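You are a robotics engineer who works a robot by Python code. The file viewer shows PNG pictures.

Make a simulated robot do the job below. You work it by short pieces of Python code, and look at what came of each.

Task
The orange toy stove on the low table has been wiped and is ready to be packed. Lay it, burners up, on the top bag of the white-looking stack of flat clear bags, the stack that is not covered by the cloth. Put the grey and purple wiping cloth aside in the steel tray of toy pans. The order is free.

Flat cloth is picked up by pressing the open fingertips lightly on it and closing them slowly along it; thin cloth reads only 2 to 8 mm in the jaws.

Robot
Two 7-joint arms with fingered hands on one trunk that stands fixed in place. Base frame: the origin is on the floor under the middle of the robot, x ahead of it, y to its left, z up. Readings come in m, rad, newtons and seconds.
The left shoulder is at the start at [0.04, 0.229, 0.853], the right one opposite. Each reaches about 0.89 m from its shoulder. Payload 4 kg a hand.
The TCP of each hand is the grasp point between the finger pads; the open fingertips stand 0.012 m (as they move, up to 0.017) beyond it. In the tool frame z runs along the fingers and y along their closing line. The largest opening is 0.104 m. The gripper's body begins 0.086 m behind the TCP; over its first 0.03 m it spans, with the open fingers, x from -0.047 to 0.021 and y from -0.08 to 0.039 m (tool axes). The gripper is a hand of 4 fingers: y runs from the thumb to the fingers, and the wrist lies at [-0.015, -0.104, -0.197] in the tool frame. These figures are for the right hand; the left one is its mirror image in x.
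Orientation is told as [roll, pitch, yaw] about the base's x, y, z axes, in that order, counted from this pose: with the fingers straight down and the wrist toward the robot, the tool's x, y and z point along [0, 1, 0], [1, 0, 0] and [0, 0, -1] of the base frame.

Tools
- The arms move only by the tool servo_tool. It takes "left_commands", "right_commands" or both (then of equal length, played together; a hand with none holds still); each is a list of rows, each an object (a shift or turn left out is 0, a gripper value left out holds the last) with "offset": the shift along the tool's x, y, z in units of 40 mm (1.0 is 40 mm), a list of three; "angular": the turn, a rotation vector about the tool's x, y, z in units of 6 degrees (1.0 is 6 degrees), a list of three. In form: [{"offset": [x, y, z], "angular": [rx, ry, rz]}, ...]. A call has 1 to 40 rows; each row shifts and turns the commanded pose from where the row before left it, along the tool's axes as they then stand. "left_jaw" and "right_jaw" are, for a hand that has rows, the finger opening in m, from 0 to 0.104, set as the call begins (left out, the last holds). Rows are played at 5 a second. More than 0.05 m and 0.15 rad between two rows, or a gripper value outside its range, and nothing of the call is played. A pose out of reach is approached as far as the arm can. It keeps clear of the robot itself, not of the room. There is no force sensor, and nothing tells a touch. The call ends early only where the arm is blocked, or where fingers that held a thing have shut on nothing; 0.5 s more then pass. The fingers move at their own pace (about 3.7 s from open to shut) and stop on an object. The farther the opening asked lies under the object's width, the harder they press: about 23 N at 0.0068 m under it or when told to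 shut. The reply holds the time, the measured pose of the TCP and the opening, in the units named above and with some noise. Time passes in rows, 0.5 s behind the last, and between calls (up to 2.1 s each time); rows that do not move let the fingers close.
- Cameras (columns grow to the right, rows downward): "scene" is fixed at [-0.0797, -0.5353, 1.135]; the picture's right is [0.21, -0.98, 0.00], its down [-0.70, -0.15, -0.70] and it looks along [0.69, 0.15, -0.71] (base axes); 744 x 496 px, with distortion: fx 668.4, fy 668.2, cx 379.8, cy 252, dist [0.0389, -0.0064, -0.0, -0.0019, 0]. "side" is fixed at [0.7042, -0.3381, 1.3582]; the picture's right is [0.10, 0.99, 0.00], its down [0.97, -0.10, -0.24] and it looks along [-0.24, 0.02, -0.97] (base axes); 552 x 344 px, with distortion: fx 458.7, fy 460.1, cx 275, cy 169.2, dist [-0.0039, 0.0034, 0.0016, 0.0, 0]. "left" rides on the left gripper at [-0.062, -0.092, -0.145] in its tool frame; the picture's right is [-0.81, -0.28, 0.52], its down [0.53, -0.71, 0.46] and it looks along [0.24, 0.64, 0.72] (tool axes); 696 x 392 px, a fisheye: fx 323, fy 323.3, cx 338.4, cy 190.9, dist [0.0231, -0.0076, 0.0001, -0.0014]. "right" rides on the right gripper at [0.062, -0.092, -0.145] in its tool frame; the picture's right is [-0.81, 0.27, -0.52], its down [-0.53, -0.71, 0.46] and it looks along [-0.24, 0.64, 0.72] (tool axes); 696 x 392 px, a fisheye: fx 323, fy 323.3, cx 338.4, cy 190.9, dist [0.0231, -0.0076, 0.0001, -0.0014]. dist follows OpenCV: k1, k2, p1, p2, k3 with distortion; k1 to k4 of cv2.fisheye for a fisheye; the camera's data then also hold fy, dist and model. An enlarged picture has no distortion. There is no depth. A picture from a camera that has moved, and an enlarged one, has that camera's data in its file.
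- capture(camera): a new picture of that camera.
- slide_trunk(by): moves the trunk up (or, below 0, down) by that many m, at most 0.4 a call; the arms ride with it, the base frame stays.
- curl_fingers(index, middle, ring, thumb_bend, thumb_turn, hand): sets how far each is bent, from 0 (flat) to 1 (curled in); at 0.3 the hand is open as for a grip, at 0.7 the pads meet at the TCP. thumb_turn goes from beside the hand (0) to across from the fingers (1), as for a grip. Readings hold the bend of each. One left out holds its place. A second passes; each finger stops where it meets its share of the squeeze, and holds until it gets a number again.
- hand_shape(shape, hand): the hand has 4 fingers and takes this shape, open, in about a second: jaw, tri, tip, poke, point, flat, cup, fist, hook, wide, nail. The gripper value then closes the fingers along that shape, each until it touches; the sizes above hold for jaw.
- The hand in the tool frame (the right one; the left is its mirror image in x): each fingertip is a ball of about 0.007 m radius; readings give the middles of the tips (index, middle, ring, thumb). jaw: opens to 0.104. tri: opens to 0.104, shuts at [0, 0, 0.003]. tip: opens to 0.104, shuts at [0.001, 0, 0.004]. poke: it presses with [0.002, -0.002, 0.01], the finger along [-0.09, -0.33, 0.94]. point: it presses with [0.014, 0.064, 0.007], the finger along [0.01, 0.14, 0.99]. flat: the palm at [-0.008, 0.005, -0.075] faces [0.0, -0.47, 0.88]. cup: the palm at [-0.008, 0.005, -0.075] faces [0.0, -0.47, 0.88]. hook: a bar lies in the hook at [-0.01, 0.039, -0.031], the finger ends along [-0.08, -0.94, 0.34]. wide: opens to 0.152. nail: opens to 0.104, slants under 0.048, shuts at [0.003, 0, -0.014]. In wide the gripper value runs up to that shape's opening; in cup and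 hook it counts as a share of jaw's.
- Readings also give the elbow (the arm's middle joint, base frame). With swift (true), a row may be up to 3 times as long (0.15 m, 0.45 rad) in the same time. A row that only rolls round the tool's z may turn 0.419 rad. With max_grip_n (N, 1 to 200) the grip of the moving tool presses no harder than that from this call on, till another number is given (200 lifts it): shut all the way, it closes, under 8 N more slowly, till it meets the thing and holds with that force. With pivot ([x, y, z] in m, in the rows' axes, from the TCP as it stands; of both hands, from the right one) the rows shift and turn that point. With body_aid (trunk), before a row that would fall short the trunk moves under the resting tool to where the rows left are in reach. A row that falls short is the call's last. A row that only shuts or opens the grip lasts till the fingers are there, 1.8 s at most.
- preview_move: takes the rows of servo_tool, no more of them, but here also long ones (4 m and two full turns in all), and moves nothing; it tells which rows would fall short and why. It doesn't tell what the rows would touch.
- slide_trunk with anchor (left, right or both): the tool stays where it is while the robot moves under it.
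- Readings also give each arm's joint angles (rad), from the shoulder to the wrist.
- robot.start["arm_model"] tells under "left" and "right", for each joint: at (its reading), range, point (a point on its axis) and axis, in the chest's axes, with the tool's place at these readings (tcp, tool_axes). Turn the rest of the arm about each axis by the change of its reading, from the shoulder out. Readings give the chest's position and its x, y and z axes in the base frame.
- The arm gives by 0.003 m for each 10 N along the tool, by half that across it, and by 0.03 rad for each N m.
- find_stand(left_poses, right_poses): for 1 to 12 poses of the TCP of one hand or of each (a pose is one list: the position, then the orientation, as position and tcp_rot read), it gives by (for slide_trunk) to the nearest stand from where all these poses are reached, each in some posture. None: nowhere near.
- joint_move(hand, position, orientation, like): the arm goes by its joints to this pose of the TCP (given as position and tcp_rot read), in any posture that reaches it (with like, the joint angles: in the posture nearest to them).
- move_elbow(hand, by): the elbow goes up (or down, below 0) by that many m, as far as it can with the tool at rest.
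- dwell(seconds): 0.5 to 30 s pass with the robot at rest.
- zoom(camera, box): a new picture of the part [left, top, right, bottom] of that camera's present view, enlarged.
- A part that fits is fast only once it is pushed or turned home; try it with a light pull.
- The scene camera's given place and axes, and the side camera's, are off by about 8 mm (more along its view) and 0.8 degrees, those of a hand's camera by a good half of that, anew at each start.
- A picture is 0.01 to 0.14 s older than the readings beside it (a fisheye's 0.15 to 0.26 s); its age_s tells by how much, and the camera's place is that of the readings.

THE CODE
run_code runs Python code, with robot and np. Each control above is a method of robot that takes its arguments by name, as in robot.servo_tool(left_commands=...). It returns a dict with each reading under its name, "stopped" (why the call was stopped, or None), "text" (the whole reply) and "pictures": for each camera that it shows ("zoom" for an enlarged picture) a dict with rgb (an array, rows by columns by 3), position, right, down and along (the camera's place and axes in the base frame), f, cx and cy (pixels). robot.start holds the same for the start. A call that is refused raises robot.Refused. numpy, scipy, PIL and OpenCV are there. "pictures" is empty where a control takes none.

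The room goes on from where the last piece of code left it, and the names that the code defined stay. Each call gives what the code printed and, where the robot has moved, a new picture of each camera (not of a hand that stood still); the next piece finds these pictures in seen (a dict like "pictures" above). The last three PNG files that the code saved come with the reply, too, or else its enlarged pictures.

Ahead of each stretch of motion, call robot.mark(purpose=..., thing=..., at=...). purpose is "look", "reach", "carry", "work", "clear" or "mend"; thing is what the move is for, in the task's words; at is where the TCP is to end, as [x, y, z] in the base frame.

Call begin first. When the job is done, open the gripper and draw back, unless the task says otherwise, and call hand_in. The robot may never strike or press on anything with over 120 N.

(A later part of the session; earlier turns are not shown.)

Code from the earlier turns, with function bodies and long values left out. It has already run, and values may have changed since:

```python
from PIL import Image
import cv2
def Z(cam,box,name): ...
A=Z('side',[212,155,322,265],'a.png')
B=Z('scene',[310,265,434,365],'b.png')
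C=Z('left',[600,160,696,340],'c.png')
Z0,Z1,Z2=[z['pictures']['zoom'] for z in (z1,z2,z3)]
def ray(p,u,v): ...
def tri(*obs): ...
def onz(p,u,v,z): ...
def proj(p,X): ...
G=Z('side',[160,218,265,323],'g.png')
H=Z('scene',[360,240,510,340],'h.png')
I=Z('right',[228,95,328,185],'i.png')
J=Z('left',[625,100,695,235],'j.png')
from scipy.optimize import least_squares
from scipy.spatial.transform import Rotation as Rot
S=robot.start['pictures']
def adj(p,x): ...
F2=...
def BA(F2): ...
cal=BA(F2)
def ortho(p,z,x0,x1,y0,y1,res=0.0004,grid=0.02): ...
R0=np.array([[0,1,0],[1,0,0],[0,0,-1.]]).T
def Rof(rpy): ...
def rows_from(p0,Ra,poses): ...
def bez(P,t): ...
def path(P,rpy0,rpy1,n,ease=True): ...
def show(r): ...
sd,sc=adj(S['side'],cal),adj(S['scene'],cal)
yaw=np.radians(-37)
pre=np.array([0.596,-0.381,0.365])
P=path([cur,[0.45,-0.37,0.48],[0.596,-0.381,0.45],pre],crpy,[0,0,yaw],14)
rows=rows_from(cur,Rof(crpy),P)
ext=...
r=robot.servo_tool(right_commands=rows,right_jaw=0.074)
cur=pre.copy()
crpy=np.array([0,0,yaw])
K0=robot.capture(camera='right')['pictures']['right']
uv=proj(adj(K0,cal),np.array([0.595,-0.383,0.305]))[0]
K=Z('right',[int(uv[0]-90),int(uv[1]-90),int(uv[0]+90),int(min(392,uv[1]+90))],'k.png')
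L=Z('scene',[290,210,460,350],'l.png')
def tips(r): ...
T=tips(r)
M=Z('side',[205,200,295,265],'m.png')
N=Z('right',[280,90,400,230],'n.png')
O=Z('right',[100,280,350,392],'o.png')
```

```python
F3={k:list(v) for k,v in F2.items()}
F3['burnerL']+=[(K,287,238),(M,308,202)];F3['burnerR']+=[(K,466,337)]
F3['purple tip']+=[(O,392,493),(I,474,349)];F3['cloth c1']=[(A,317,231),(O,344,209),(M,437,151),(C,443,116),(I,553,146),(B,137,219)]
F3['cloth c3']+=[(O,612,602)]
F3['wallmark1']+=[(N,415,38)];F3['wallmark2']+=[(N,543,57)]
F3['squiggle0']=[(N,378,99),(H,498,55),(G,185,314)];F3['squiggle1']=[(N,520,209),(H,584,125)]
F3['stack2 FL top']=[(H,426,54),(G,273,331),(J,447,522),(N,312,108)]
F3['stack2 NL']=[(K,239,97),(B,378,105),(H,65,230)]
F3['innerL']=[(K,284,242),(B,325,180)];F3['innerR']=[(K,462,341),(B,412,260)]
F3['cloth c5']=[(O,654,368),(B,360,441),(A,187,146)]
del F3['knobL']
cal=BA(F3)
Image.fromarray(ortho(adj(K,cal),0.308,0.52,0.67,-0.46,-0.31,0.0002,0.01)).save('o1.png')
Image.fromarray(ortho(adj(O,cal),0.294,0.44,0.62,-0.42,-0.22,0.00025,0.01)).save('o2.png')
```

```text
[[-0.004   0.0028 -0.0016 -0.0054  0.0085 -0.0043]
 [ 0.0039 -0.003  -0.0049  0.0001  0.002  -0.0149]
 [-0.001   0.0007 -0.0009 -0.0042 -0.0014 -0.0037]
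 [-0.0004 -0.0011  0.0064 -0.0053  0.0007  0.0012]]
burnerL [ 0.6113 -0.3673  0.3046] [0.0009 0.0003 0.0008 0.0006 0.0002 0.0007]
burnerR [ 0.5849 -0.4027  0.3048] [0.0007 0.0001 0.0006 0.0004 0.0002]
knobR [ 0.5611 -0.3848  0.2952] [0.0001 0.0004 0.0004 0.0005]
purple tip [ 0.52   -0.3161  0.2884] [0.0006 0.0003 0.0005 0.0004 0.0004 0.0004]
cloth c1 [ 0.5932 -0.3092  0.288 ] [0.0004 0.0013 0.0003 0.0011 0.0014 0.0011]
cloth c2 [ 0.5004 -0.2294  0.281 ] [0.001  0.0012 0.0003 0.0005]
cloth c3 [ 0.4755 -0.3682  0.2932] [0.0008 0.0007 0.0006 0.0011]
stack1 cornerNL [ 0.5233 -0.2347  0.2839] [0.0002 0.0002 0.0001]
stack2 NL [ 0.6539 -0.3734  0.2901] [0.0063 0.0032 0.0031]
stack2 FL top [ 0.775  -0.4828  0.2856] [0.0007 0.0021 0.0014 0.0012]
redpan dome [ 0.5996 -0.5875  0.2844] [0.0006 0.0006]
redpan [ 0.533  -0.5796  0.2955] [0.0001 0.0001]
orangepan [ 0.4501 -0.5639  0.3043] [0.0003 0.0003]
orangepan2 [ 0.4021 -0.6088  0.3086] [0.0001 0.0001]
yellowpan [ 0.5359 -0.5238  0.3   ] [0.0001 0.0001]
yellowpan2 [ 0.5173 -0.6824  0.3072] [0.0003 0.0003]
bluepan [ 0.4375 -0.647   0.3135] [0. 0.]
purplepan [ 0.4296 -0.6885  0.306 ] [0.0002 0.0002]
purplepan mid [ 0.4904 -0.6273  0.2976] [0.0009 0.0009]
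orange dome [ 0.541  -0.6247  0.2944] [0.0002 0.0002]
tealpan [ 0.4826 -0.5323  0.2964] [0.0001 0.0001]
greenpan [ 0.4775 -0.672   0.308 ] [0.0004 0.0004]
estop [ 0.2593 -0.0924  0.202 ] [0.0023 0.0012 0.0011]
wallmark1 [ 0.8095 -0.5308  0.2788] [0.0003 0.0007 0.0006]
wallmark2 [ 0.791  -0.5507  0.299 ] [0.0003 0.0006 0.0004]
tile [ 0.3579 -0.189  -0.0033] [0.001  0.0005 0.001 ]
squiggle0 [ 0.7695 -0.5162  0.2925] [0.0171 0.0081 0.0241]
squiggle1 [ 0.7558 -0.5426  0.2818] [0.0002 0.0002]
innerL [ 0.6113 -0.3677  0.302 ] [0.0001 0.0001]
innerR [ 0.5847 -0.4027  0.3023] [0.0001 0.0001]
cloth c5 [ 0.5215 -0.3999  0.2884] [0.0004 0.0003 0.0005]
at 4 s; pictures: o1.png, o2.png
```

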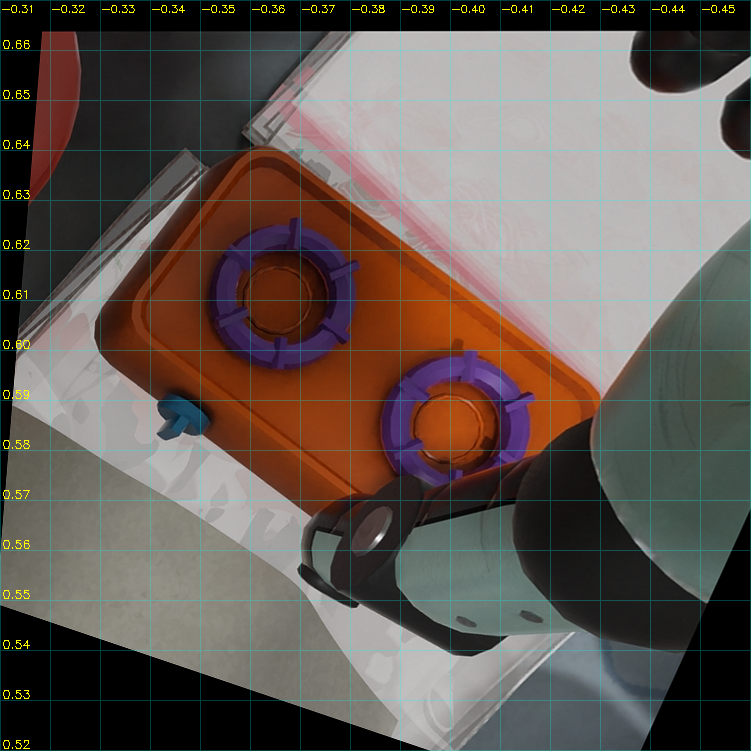

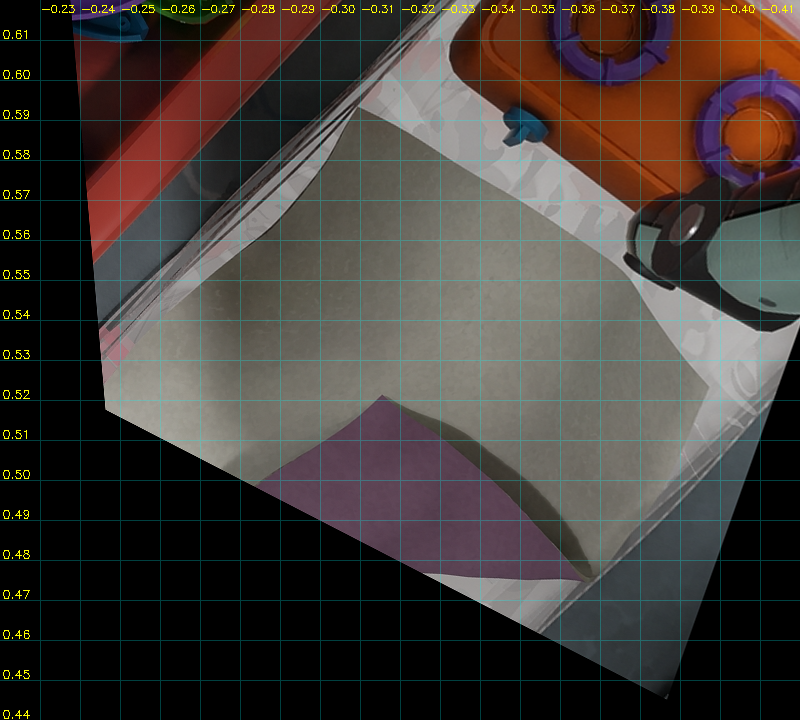

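```python
F3['squiggle0']=[(N,378,99),(H,498,55)];del F3['stack2 NL']
def BA2(F2,known,verbose=True):
    keys=list(F2);X0=np.array([tri(*F2[k])[0] for k in keys])
    sig=np.concatenate([[.005,.005,.008,.009,.009,.009]]*2+[[.003,.003,.004,.005,.005,.005]]*2)
    def res(x):
        r=[x[:24]/sig];X=x[24:].reshape(-1,3)
        for k,Xk in zip(keys,X):
            for p,u,v in F2[k]:
                o,d=ray(adj(p,x),u,v); dist=np.linalg.norm(Xk-o)
                r.append(np.cross(Xk-o,d)/max(0.0012 if p['cam']=='right' else 0.0006,dist/p['f']))
            if k=='tile': r.append([Xk[2]/0.003])
        for Xk,p,u,v in known:
            o,d=ray(adj(p,x),u,v);r.append(np.cross(Xk-o,d)/0.0015)
        return np.concatenate(r)
    s=least_squares(res,np.concatenate([np.zeros(24),X0.ravel()]),loss='soft_l1',f_scale=2,x_scale=0.005)
    print(s.x[:24].reshape(4,6))
    for k in keys:
        if verbose or 'pan' not in k: print(k,*tri(*[(adj(p,s.x),u,v) for p,u,v in F2[k]]))
    for Xk,p,u,v in known: print(proj(adj(p,s.x),Xk)[0],u,v)
    return s.x[:24]
T=np.array([0.5955,-0.3815,0.365])+np.array([[0.006,0.044,0.0042],[-0.011,0.0445,0.0045],[-0.0275,0.0447,0.0003],[0,-0.045,0.003]])@Rof([0,0,yaw]).T
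Ts=np.array([0.279,-0.3567,0.4774])+np.array([[0.006,0.0585,0.003],[-0.011,0.059,0.004]])@Rof([0,0,0]).T
known=[(T[0],N,373,507),(T[1],N,475,572),(T[0],L,417,216),(T[1],L,443,237),(T[2],L,469,251),(Ts[0],Z2,497,441),(Ts[1],Z2,560,486)]
cal=BA2(F3,known)
```

```text
[[-0.0017  0.0019 -0.0013 -0.0052  0.007   0.0041]
 [-0.0005  0.0001 -0.0054  0.0036  0.0061 -0.0124]
 [-0.0013  0.0007 -0.0021 -0.003  -0.0008 -0.0035]
 [ 0.0006 -0.      0.0049 -0.002   0.0006  0.0008]]
burnerL [ 0.6102 -0.3673  0.3069] [0.0006 0.0001 0.0005 0.0005 0.0003 0.0003]
burnerR [ 0.5838 -0.4025  0.3071] [0.0001 0.     0.0003 0.0004 0.0005]
knobR [ 0.5601 -0.3846  0.2975] [0.0004 0.0004 0.0006 0.0005]
purple tip [ 0.5192 -0.3161  0.2906] [0.0006 0.0003 0.0006 0.0003 0.0003 0.0004]
cloth c1 [ 0.5924 -0.3093  0.2902] [0.0006 0.0009 0.0004 0.0009 0.0016 0.001 ]
cloth c2 [ 0.5002 -0.2294  0.2828] [0.0008 0.0009 0.     0.0002]
cloth c3 [ 0.4747 -0.368   0.2953] [0.0009 0.0009 0.0009 0.0009]
stack1 cornerNL [ 0.5232 -0.2347  0.2855] [0.0002 0.0002 0.0001]
stack2 FL top [ 0.7736 -0.4833  0.2876] [0.0003 0.0006 0.001  0.0007]
redpan dome [ 0.5967 -0.5871  0.2882] [0.0005 0.0005]
redpan [ 0.5303 -0.5789  0.299 ] [0.0001 0.0001]
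orangepan [ 0.4476 -0.5627  0.3075] [0.0004 0.0004]
orangepan2 [ 0.3994 -0.6071  0.312 ] [0.0001 0.0001]
yellowpan [ 0.5336 -0.5233  0.3032] [0.0001 0.0001]
yellowpan2 [ 0.5138 -0.6812  0.3111] [0.0003 0.0003]
bluepan [ 0.4345 -0.6455  0.317 ] [0.0001 0.0001]
purplepan [ 0.4263 -0.6867  0.3098] [0.0001 0.0001]
purplepan mid [ 0.4874 -0.6261  0.3013] [0.0009 0.0009]
orange dome [ 0.5379 -0.6238  0.2982] [0.0002 0.0002]
tealpan [ 0.4804 -0.5314  0.2995] [0.0002 0.0002]
greenpan [ 0.4742 -0.6706  0.3117] [0.0004 0.0004]
estop [ 0.2591 -0.0916  0.2017] [0.0014 0.001  0.0005]
wallmark1 [ 0.8091 -0.5314  0.2802] [0.0005 0.001  0.0009]
wallmark2 [ 0.7904 -0.5512  0.3004] [0.0004 0.0008 0.0006]
tile [ 0.3579 -0.189  -0.0018] [0.0006 0.0005 0.0009]
squiggle0 [ 0.7838 -0.5085  0.2828] [0.0001 0.0001]
squiggle1 [ 0.7557 -0.5431  0.2829] [0.0003 0.0003]
innerL [ 0.6102 -0.3676  0.304 ] [0.0002 0.0002]
innerR [ 0.5837 -0.4025  0.3042] [0.0001 0.0001]
cloth c5 [ 0.5204 -0.3996  0.2906] [0.0006 0.0004 0.0008]
[370.237 504.157] 373 507
[471.389  570.0226] 475 572
[416.5528 215.9289] 417 216
[442.697  237.3033] 443 237
[468.3714 251.8049] 469 251
[499.5845 441.5899] 497 441
[562.0323 486.3141] 560 486
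at 4 s; pictures: none, as the robot has not moved
```

```python
def go(P,rpy,n,**kw):
    global cur,crpy
    poses=path([cur]+list(P),crpy,rpy,n)
    r=robot.servo_tool(right_commands=rows_from(cur,Rof(crpy),poses),**kw)
    cur=np.array(P[-1],float);crpy=np.array(rpy,float);show(r);return r
r=go([[0.599,-0.3826,0.335],[0.599,-0.3826,0.302]],crpy,5)
if r['stopped'] is None:
    r=robot.servo_tool(right_commands=[{}],right_jaw=0.035,max_grip_n=10);show(r)
K2=Z('right',[230,110,430,330],'k.png');K2['cam']='right'
L2=Z('scene',[310,240,460,360],'l.png');L2['cam']='scene'
```

```text
{'stopped': None, 't': 5.4, 'right_position': [0.5989, -0.3838, 0.3033], 'right_tcp_rot': [-0.001, -0.002, -0.645], 'right_width': 0.075, 'right_fingertips': [[0.0061, 0.0434, 0.0042], [-0.0108, 0.0446, 0.0043], [-0.0272, 0.0444, -0.0001], [0.0008, -0.0449, 0.0034]], 'right_bend': [0.41, 0.42, 0.41, 0.41, 0.99], 'right_joint angles': [0.367, 0.312, -0.166, 1.173, -0.112, -1.011, 0.822], 'right_elbow': [0.1854, -0.3289, 0.5536]}
{'stopped': None, 't': 7.0, 'right_position': [0.5985, -0.3838, 0.3023], 'right_tcp_rot': [-0.004, 0.002, -0.643], 'right_width': 0.0478, 'right_fingertips': [[0.0053, 0.0294, 0.004], [-0.0103, 0.03, 0.0042], [-0.0283, 0.0293, -0.0003], [-0.0006, -0.0335, 0.0037]], 'right_bend': [0.53, 0.53, 0.53, 0.52, 1.0], 'right_joint angles': [0.368, 0.312, -0.166, 1.168, -0.108, -1.011, 0.819], 'right_elbow': [0.1883, -0.3277, 0.5572]}
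k.png (696, 696, 3) 940.8 376.4 249.1
l.png (500, 744, 3) 2788.0 350.1 49.9
at 8 s; pictures: scene, right, side, k.png, l.png
```

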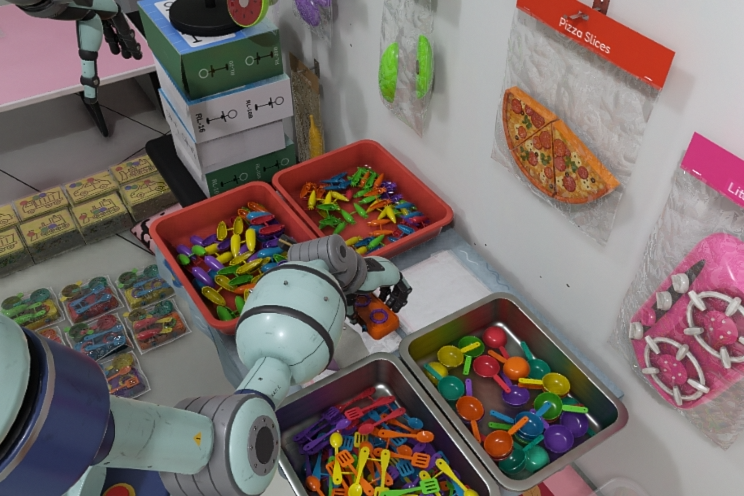

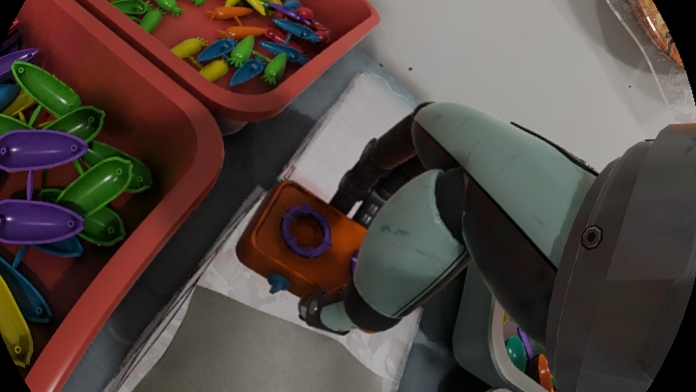

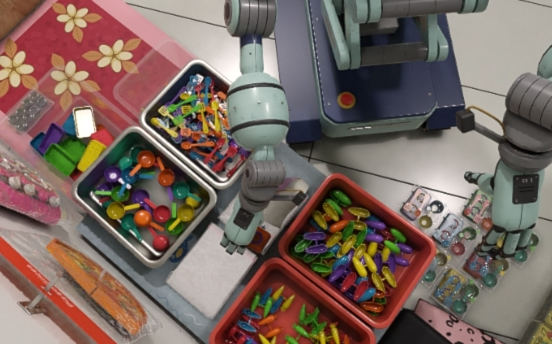

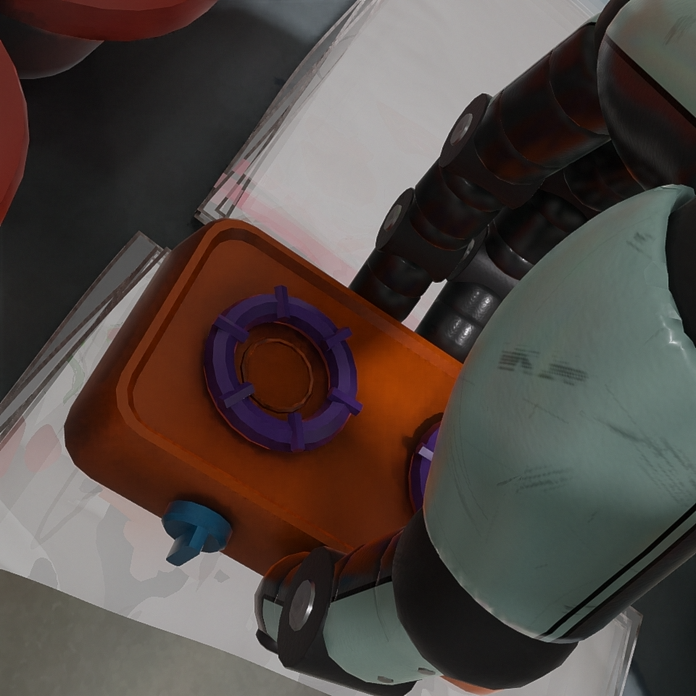

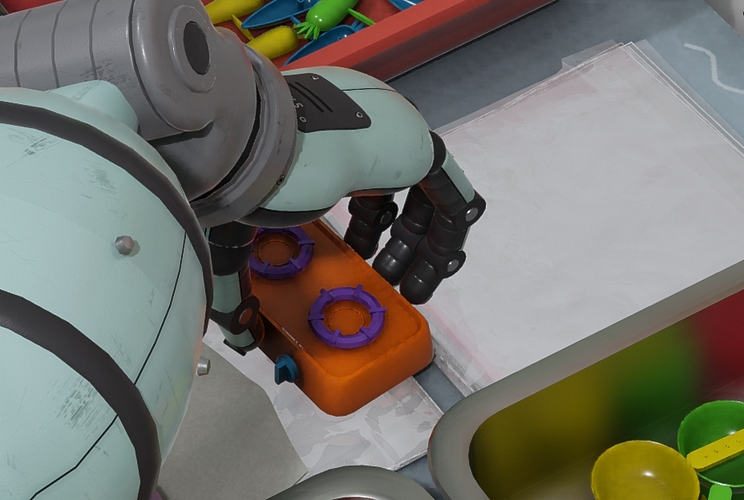

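```python
cs=np.array([onz(adj(G,cal),u,v,0.288) for u,v in [(272,14),(425,130),(273,333),(122,212)]]);c2=cs.mean(0);print(cs,c2)
d=cs[2]-cs[1]+cs[3]-cs[0];yaw2=np.arctan2(d[1],d[0]);print(np.degrees(yaw2))
R2=Rof([0,0,yaw2]);tgt=c2+R2@np.array([0.003,0.002,0]);tgt[2]=0.301
robot.mark(purpose='carry',thing='orange toy stove',at=tgt.tolist())
r=go([cur+[0,0,0.05],[tgt[0],tgt[1],0.355],[tgt[0],tgt[1],0.315]],[0,0,yaw2],11)
K3=Z('right',[230,110,430,330],'k.png');K3['cam']='right'
L3=Z('scene',[360,220,510,340],'l.png');L3['cam']='scene'
```

```text
[[ 0.5615 -0.4677  0.288 ]
 [ 0.6528 -0.3684  0.288 ]
 [ 0.7753 -0.483   0.288 ]
 [ 0.6856 -0.5795  0.288 ]] [ 0.6688 -0.4747  0.288 ]
-42.541610981091594
{'stopped': None, 't': 10.4, 'right_position': [0.6692, -0.4769, 0.3158], 'right_tcp_rot': [-0.008, 0.006, -0.745], 'right_width': 0.0473, 'right_fingertips': [[0.0053, 0.0294, 0.004], [-0.0103, 0.03, 0.0042], [-0.0283, 0.0293, -0.0003], [0.0007, -0.034, 0.0038]], 'right_bend': [0.53, 0.53, 0.53, 0.52, 1.0], 'right_joint angles': [0.799, 0.328, -0.152, 0.443, -0.098, -0.724, 0.763], 'right_elbow': [0.2963, -0.3364, 0.6467]}
k.png (696, 696, 3) 940.8 376.4 249.1
l.png (500, 744, 3) 2786.2 141.9 133.4
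at 10 s; pictures: scene, right, side, k.png, l.png
```

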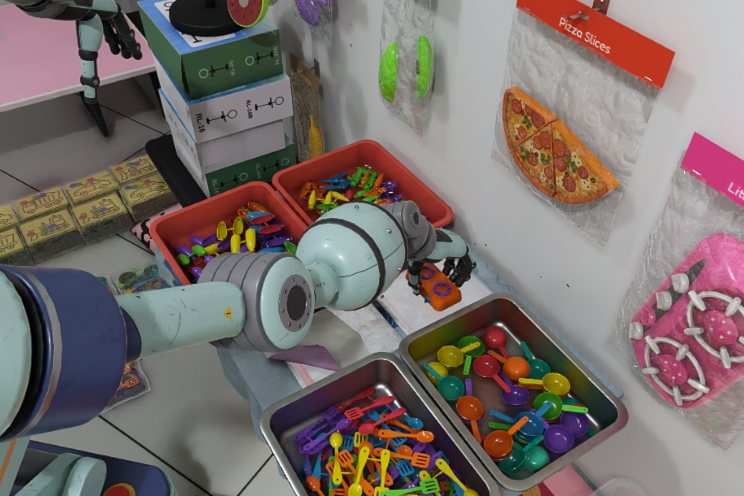

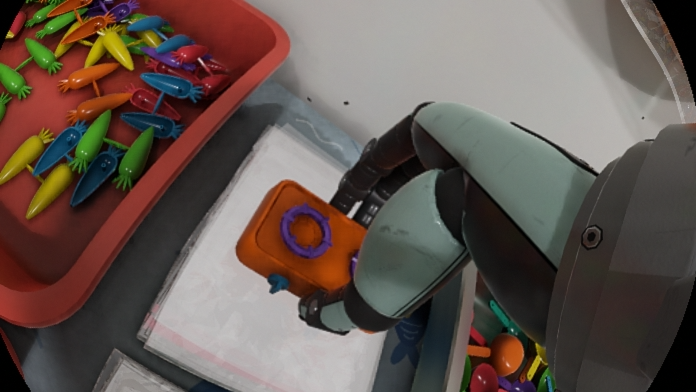

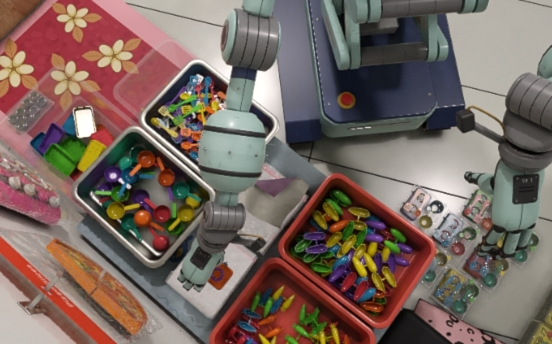

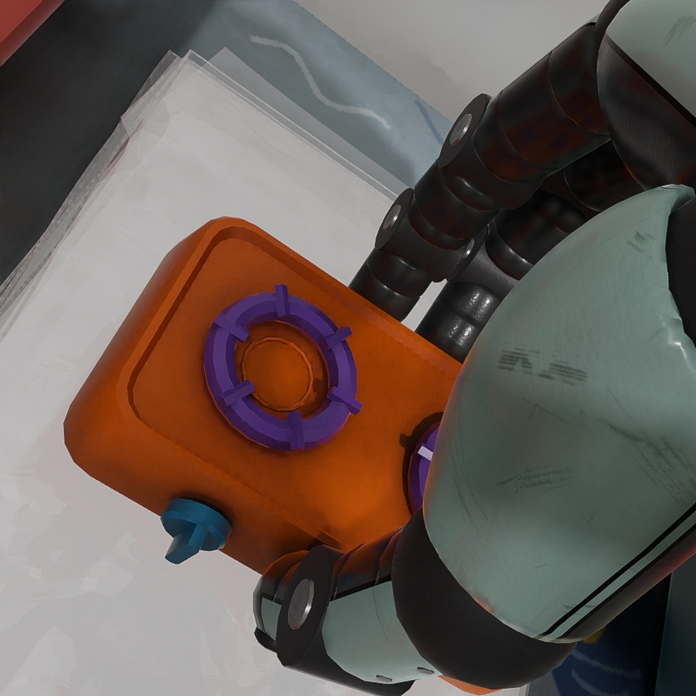

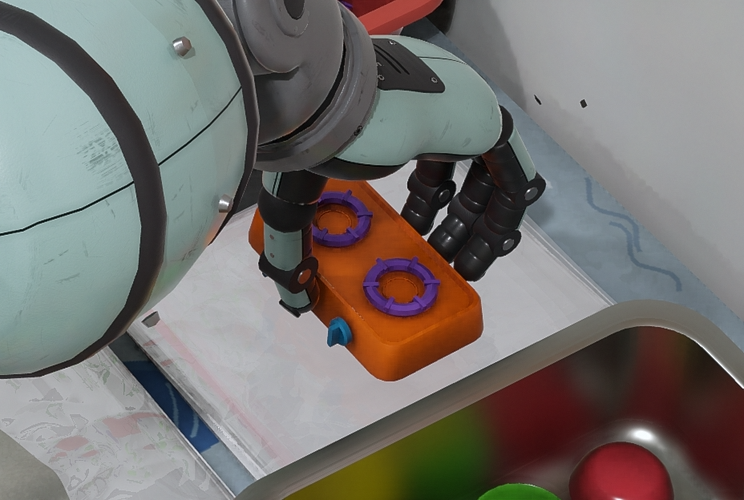

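```python
pv=robot.preview_move(right_commands=rows_from(cur,Rof(crpy),path([cur,tgt],crpy,crpy,3)))['text'];print(pv)
if 'every row is in reach' in pv:
    r=go([tgt],crpy,3)
    K4=Z('right',[230,110,430,330],'k.png');K4['cam']='right'
    if r['stopped'] is None and r['right_position'][2]<0.3045:
        robot.mark(purpose='clear',thing='orange toy stove',at=[tgt[0],tgt[1],0.345])
        r=robot.servo_tool(right_commands=[{}],right_jaw=0.07);show(r)
L4=Z('scene',[360,220,510,340],'l.png');L4['cam']='scene'
A2=Z('side',[212,155,322,265],'a.png');A2['cam']='side'
```

```text
right hand would fall short: row 1, 2 (row 1: the arm is stretched; short by 0.005 m and 0.0 rad; the last pose is in reach with the trunk moved by -0.05 m; with body_aid the robot looks for a place from which the rows are in reach)
right fingertips at the last pose, as now bent (base frame): [[0.696, -0.489, 0.298], [0.685, -0.503, 0.298], [0.673, -0.514, 0.302], [0.646, -0.45, 0.299]]
l.png (500, 744, 3) 2786.2 141.9 133.4
a.png (347, 552, 3) 1450.0 301.2 44.8
at 10 s; pictures: scene, side, l.png, a.png
```

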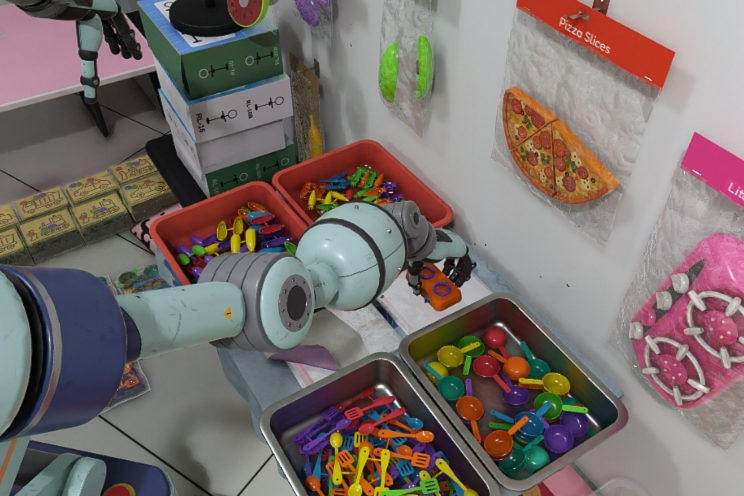

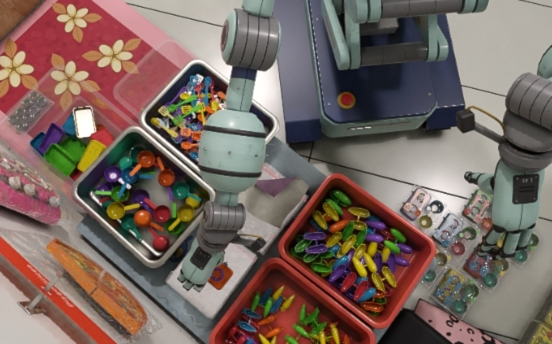

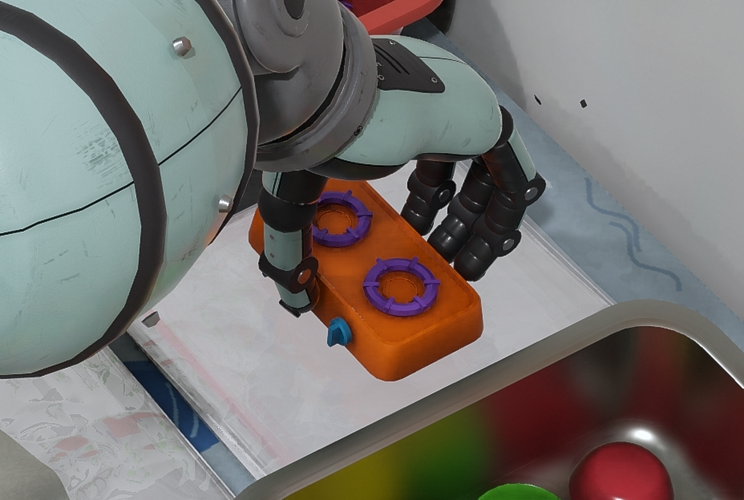

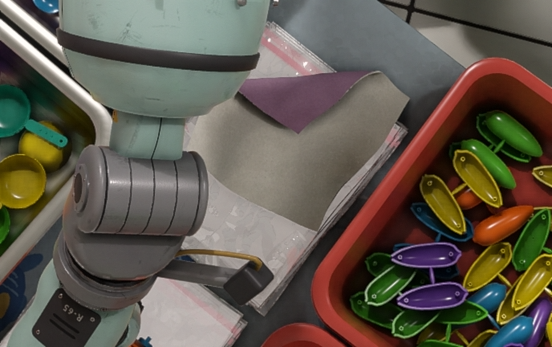

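```python
print(r['text'])
u=np.array([np.cos(yaw2),np.sin(yaw2),0])
for b in (0.008,0.012,0.016,0.02):
    t2=tgt-b*u
    print(b,robot.preview_move(right_commands=rows_from(cur,Rof(crpy),path([cur,t2+[0,0,0.012],t2],crpy,crpy,4)))['text'])
```

```text
t: 10.4
left_position: [0.6413, -0.0127, 0.6532]
left_tcp_rot: [0.0, 0.001, 0.001]
left_width: 0.1036
left_shape: jaw
left_bend: [0.3, 0.3, 0.3, 0.3, 0.97]
left_fingertips: [[-0.0061, 0.0578, 0.0028], [0.0112, 0.0592, 0.0042], [0.0283, 0.0604, 0.0002], [0.0003, -0.059, 0.0013]]
left_joint angles: [1.312, 0.199, -1.183, 1.445, 0.672, -1.559, 1.066]
left_elbow: [0.3747, 0.2702, 0.7759]
right_position: [0.6692, -0.4769, 0.3158]
right_tcp_rot: [-0.008, 0.006, -0.745]
right_width: 0.0473
right_shape: jaw
right_bend: [0.53, 0.53, 0.53, 0.52, 1.0]
right_fingertips: [[0.0053, 0.0294, 0.004], [-0.0103, 0.03, 0.0042], [-0.0283, 0.0293, -0.0003], [0.0007, -0.034, 0.0038]]
right_joint angles: [0.799, 0.328, -0.152, 0.443, -0.098, -0.724, 0.763]
right_elbow: [0.2963, -0.3364, 0.6467]
right joints allow a turn about the tool's z of: [0.0, -0.175]
trunk travel left (down, up): [-0.059, 0.448]
chest position: [0.0123, -0.0004, 0.8521]
chest axes: [[0.9999, 0.0, -0.0138], [0.0, 1.0, 0.0], [0.0138, 0.0, 0.9999]]
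0.008 right hand would fall short: row 4 (row 4: the arm is stretched; short by 0.005 m and 0.0 rad; the last pose is in reach with the trunk moved by -0.05 m; with body_aid the robot looks for a place from which the rows are in reach)
right fingertips at the last pose, as now bent (base frame): [[0.69, -0.484, 0.298], [0.679, -0.497, 0.298], [0.667, -0.509, 0.302], [0.64, -0.445, 0.299]]
0.012 every row is in reach
right fingertips at the last pose, as now bent (base frame): [[0.687, -0.481, 0.298], [0.676, -0.494, 0.298], [0.664, -0.506, 0.302], [0.637, -0.442, 0.299]]
0.016 every row is in reach
right fingertips at the last pose, as now bent (base frame): [[0.684, -0.479, 0.298], [0.673, -0.492, 0.298], [0.661, -0.504, 0.302], [0.634, -0.44, 0.299]]
0.02 every row is in reach
right fingertips at the last pose, as now bent (base frame): [[0.681, -0.476, 0.298], [0.67, -0.489, 0.298], [0.658, -0.501, 0.302], [0.631, -0.437, 0.299]]
at 10 s; pictures: scene, side
```

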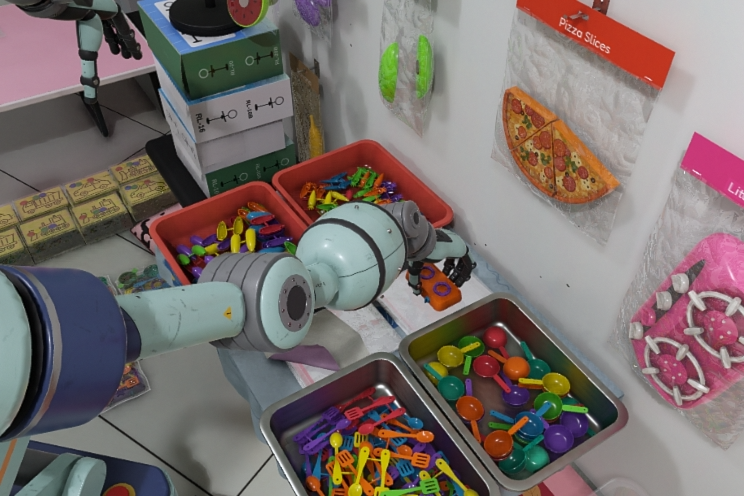

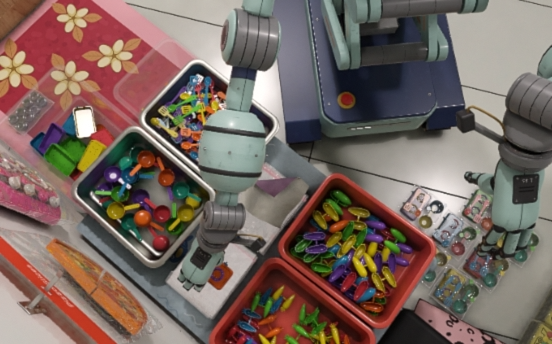

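```python
t2=tgt-0.015*u
robot.mark(purpose='carry',thing='orange toy stove',at=t2.tolist())
r=go([t2+[0,0,0.012],t2],crpy,4)
K4=Z('right',[230,110,430,330],'k.png');K4['cam']='right'
if r['stopped'] is None and r['right_position'][2]<0.3045:
    robot.mark(purpose='clear',thing='orange toy stove',at=t2.tolist())
    r=robot.servo_tool(right_commands=[{}],right_jaw=0.07);show(r)
L4=Z('scene',[360,220,510,340],'l.png');L4['cam']='scene'
K5=Z('right',[230,110,430,330],'k5.png');K5['cam']='right'
```

```text
{'stopped': None, 't': 11.5, 'right_position': [0.6596, -0.4658, 0.306], 'right_tcp_rot': [0.002, -0.001, -0.746], 'right_width': 0.0474, 'right_fingertips': [[0.0053, 0.0294, 0.004], [-0.0112, 0.0287, 0.0041], [-0.0283, 0.0293, -0.0003], [0.0007, -0.034, 0.0038]], 'right_bend': [0.53, 0.53, 0.53, 0.52, 1.0], 'right_joint angles': [0.723, 0.325, -0.148, 0.552, -0.106, -0.752, 0.794], 'right_elbow': [0.2806, -0.3348, 0.6273]}
k.png (696, 696, 3) 940.8 376.4 249.1
l.png (500, 744, 3) 2786.2 141.9 133.4
k5.png (696, 696, 3) 940.8 376.4 249.1
at 12 s; pictures: scene, right, side, k.png, l.png, k5.png
```

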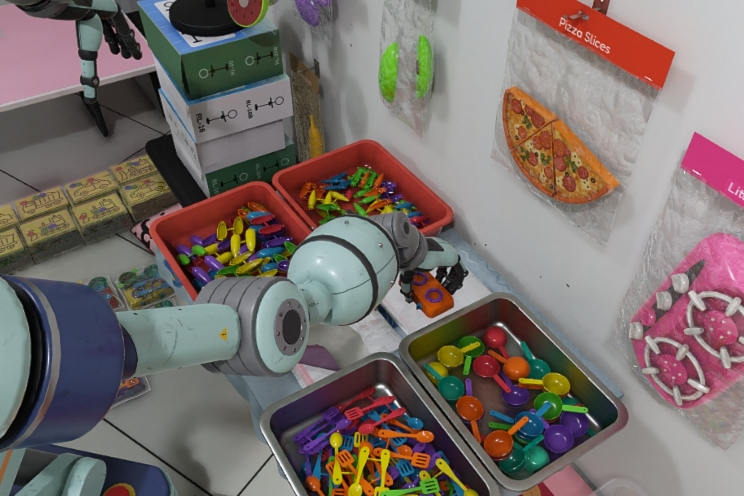

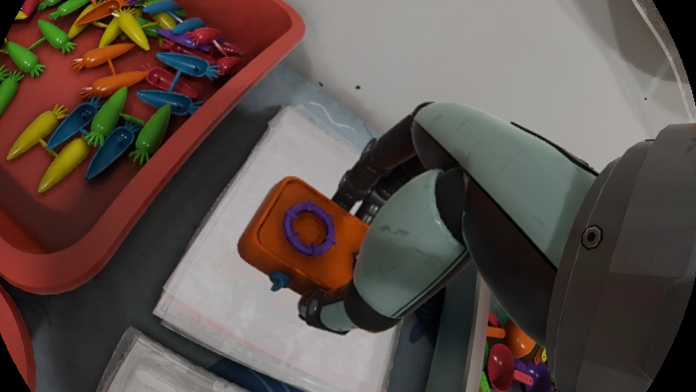

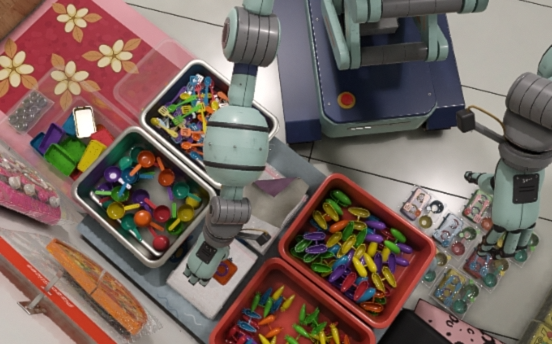

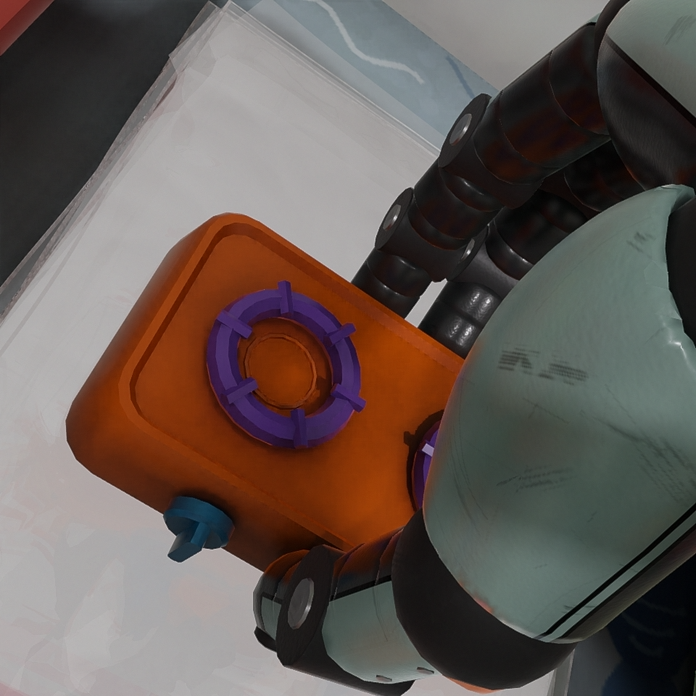

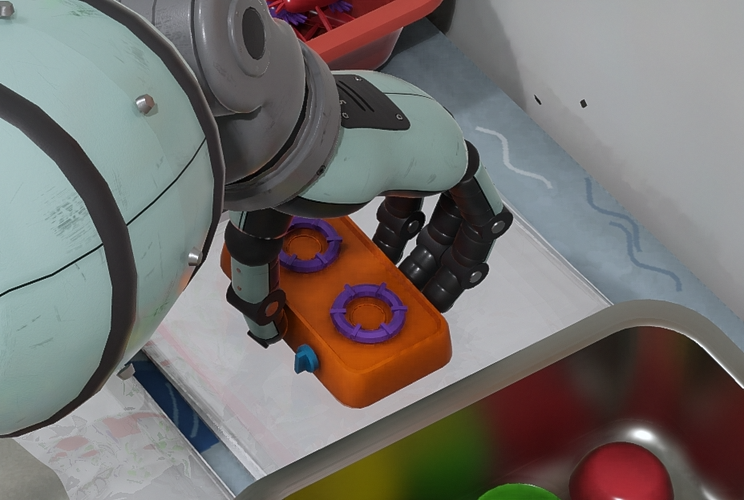

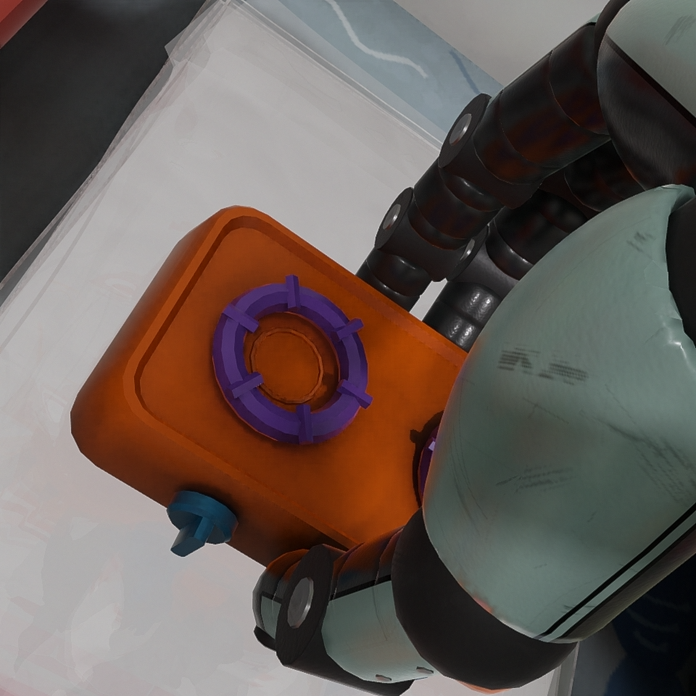

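```python
robot.mark(purpose='clear',thing='orange toy stove',at=t2.tolist())
r=robot.servo_tool(right_commands=[{}],right_jaw=0.068);show(r)
gc=np.array([0.528,-0.313,0.300])
if r['right_width']>0.06:
    robot.mark(purpose='reach',thing='grey and purple wiping cloth',at=gc.tolist())
    r=go([cur+[0,0,0.06],cur+[-0.01,0.01,0.085],[gc[0],gc[1],0.39],[gc[0],gc[1],0.33]],crpy,14)
K6=Z('right',[190,150,430,390],'k.png');K6['cam']='right'
L6=Z('scene',[360,220,510,340],'l.png');L6['cam']='scene'
A6=Z('side',[160,170,320,325],'a.png');A6['cam']='side'
```

```text
{'stopped': None, 't': 13.9, 'right_position': [0.6591, -0.464, 0.3035], 'right_tcp_rot': [0.0, -0.003, -0.743], 'right_width': 0.0687, 'right_fingertips': [[0.0058, 0.0406, 0.0035], [-0.011, 0.0432, 0.0029], [-0.0279, 0.0389, 0.0003], [0.0006, -0.0422, 0.0026]], 'right_bend': [0.44, 0.42, 0.46, 0.44, 0.99], 'right_joint angles': [0.721, 0.325, -0.15, 0.55, -0.11, -0.749, 0.799], 'right_elbow': [0.28, -0.3341, 0.6262]}
{'stopped': None, 't': 17.2, 'right_position': [0.5264, -0.314, 0.3314], 'right_tcp_rot': [-0.002, 0.002, -0.745], 'right_width': 0.0672, 'right_fingertips': [[0.0058, 0.0406, 0.0035], [-0.0112, 0.0415, 0.004], [-0.028, 0.0417, 0.0005], [0.0006, -0.0422, 0.0026]], 'right_bend': [0.44, 0.44, 0.44, 0.45, 0.99], 'right_joint angles': [0.15, 0.244, -0.194, 1.595, -0.26, -1.306, 0.981], 'right_elbow': [0.121, -0.3084, 0.5224]}
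k.png (696, 696, 3) 772.0 438.9 106.3
l.png (500, 744, 3) 2786.2 141.9 133.4
a.png (347, 552, 3) 1029.4 354.5 -1.7
at 17 s; pictures: scene, right, side, k.png, l.png, a.png
```

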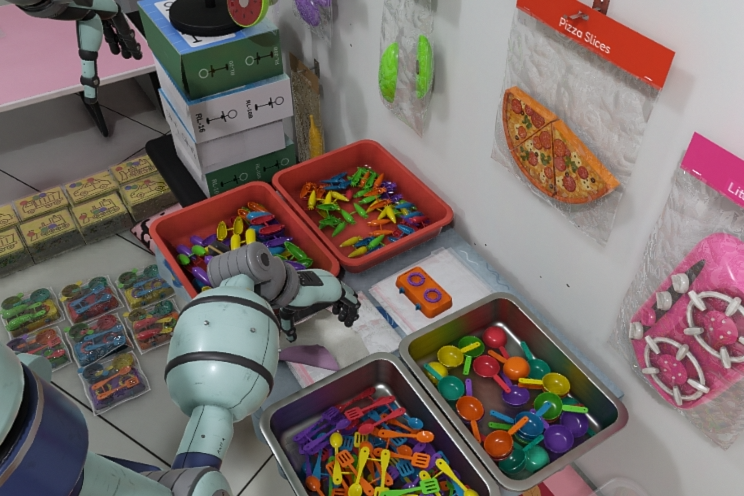

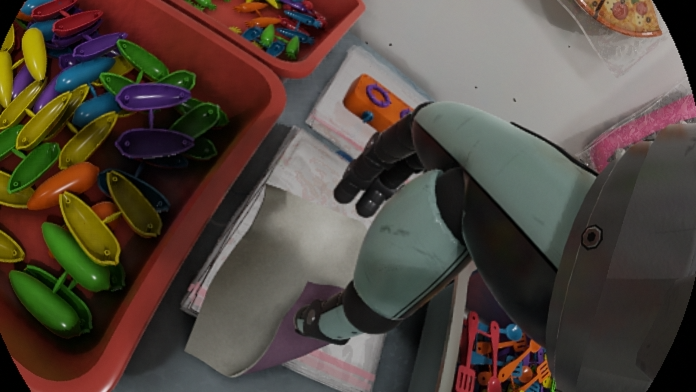

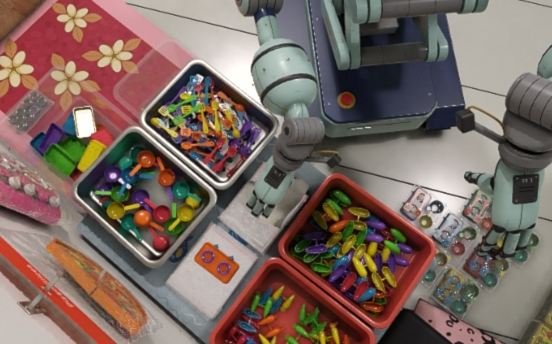

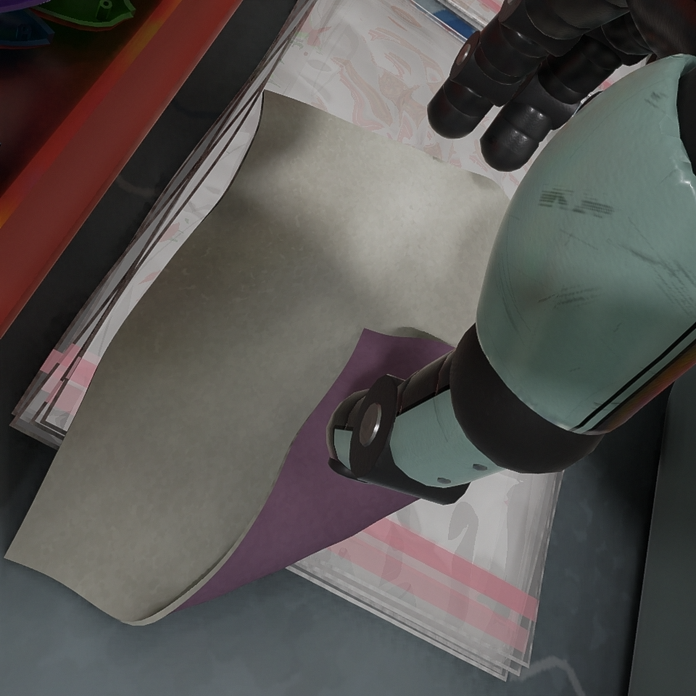

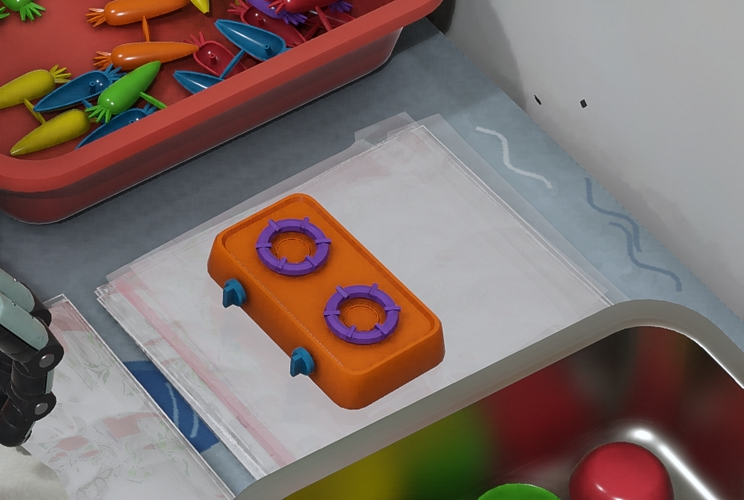

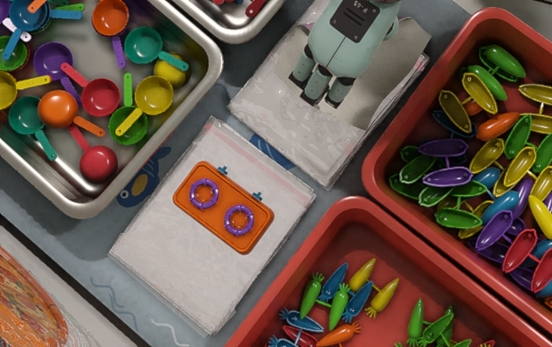

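```python
F3['purple tip']+=[(K6,364,328)];F3['cloth c1']+=[(K6,264,90)];F3['cloth c2']+=[(K6,5,557)]
F3['burnerL2']=[(L6,293,246),(A6,238,220)];F3['burnerR2']=[(L6,361,313),(A6,204,194)]
cal=BA2(F3,known,False)
im=ortho(adj(K6,cal),0.292,0.42,0.62,-0.42,-0.21,0.00025,0.01)
Tn=gc+np.array(r['right_fingertips'])@Rof(crpy).T
for t in Tn: cv2.circle(im,(int((-0.21-t[1])/0.00025),int((0.62-t[0])/0.00025)),28,(255,0,0),2)
Image.fromarray(im).save('o1.png')
im=ortho(adj(A,cal),0.292,0.42,0.62,-0.42,-0.21,0.00025,0.01)
for t in Tn: cv2.circle(im,(int((-0.21-t[1])/0.00025),int((0.62-t[0])/0.00025)),28,(255,0,0),2)
Image.fromarray(im).save('o2.png')
```

```text
[[-0.0015  0.0021 -0.004  -0.0056  0.0076  0.0058]
 [-0.0011 -0.0001 -0.0079  0.0034  0.0068 -0.0104]
 [-0.0022  0.0006 -0.0016 -0.0022 -0.0011 -0.0026]
 [ 0.001  -0.0004  0.0056 -0.0025 -0.0021  0.0029]]
burnerL [ 0.6111 -0.3671  0.3057] [0.0007 0.0001 0.0005 0.0003 0.0003 0.0004]
burnerR [ 0.5845 -0.4023  0.306 ] [0.0003 0.     0.0002 0.0001 0.0001]
knobR [ 0.5608 -0.3843  0.2963] [0.0004 0.0004 0.0006 0.0004]
purple tip [ 0.5201 -0.3153  0.289 ] [0.0008 0.0004 0.0002 0.0002 0.0013 0.0008 0.0021]
cloth c1 [ 0.5934 -0.3087  0.2882] [0.0007 0.0017 0.0004 0.0013 0.0014 0.0008 0.002 ]
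cloth c2 [ 0.5009 -0.2281  0.2817] [0.0008 0.001  0.0006 0.0002 0.0014]
cloth c3 [ 0.4752 -0.3675  0.2944] [0.001  0.0009 0.0008 0.001 ]
stack1 cornerNL [ 0.5241 -0.2338  0.2845] [0.0002 0.0001 0.0001]
stack2 FL top [ 0.7749 -0.4838  0.2862] [0.0003 0.0007 0.0009 0.0007]
orange dome [ 0.5381 -0.6243  0.2967] [0.0002 0.0002]
estop [ 0.2597 -0.0901  0.201 ] [0.0013 0.001  0.0004]
wallmark1 [ 0.8104 -0.5321  0.2787] [0.0005 0.001  0.0009]
wallmark2 [ 0.7917 -0.552   0.2989] [0.0004 0.0009 0.0005]
tile [ 0.3584 -0.1876 -0.0033] [0.0008 0.0003 0.0006]
squiggle0 [ 0.7848 -0.5091  0.2816] [0.0001 0.0001]
squiggle1 [ 0.7566 -0.5438  0.2816] [0.0003 0.0003]
innerL [ 0.6107 -0.3676  0.3036] [0. 0.]
innerR [ 0.5842 -0.4025  0.3035] [0.0001 0.0001]
cloth c5 [ 0.5209 -0.3994  0.2897] [0.0007 0.0003 0.0008]
burnerL2 [ 0.6707 -0.4461  0.3119] [0.0003 0.0003]
burnerR2 [ 0.6417 -0.4781  0.3115] [0.0001 0.0001]
[371.5787 506.1896] 373 507
[473.2959 572.0077] 475 572
[416.2078 215.8992] 417 216
[442.3442 237.1717] 443 237
[468.     251.5886] 469 251
[500.551 442.634] 497 441
[563.3578 487.3331] 560 486
at 17 s; pictures: o1.png, o2.png
```

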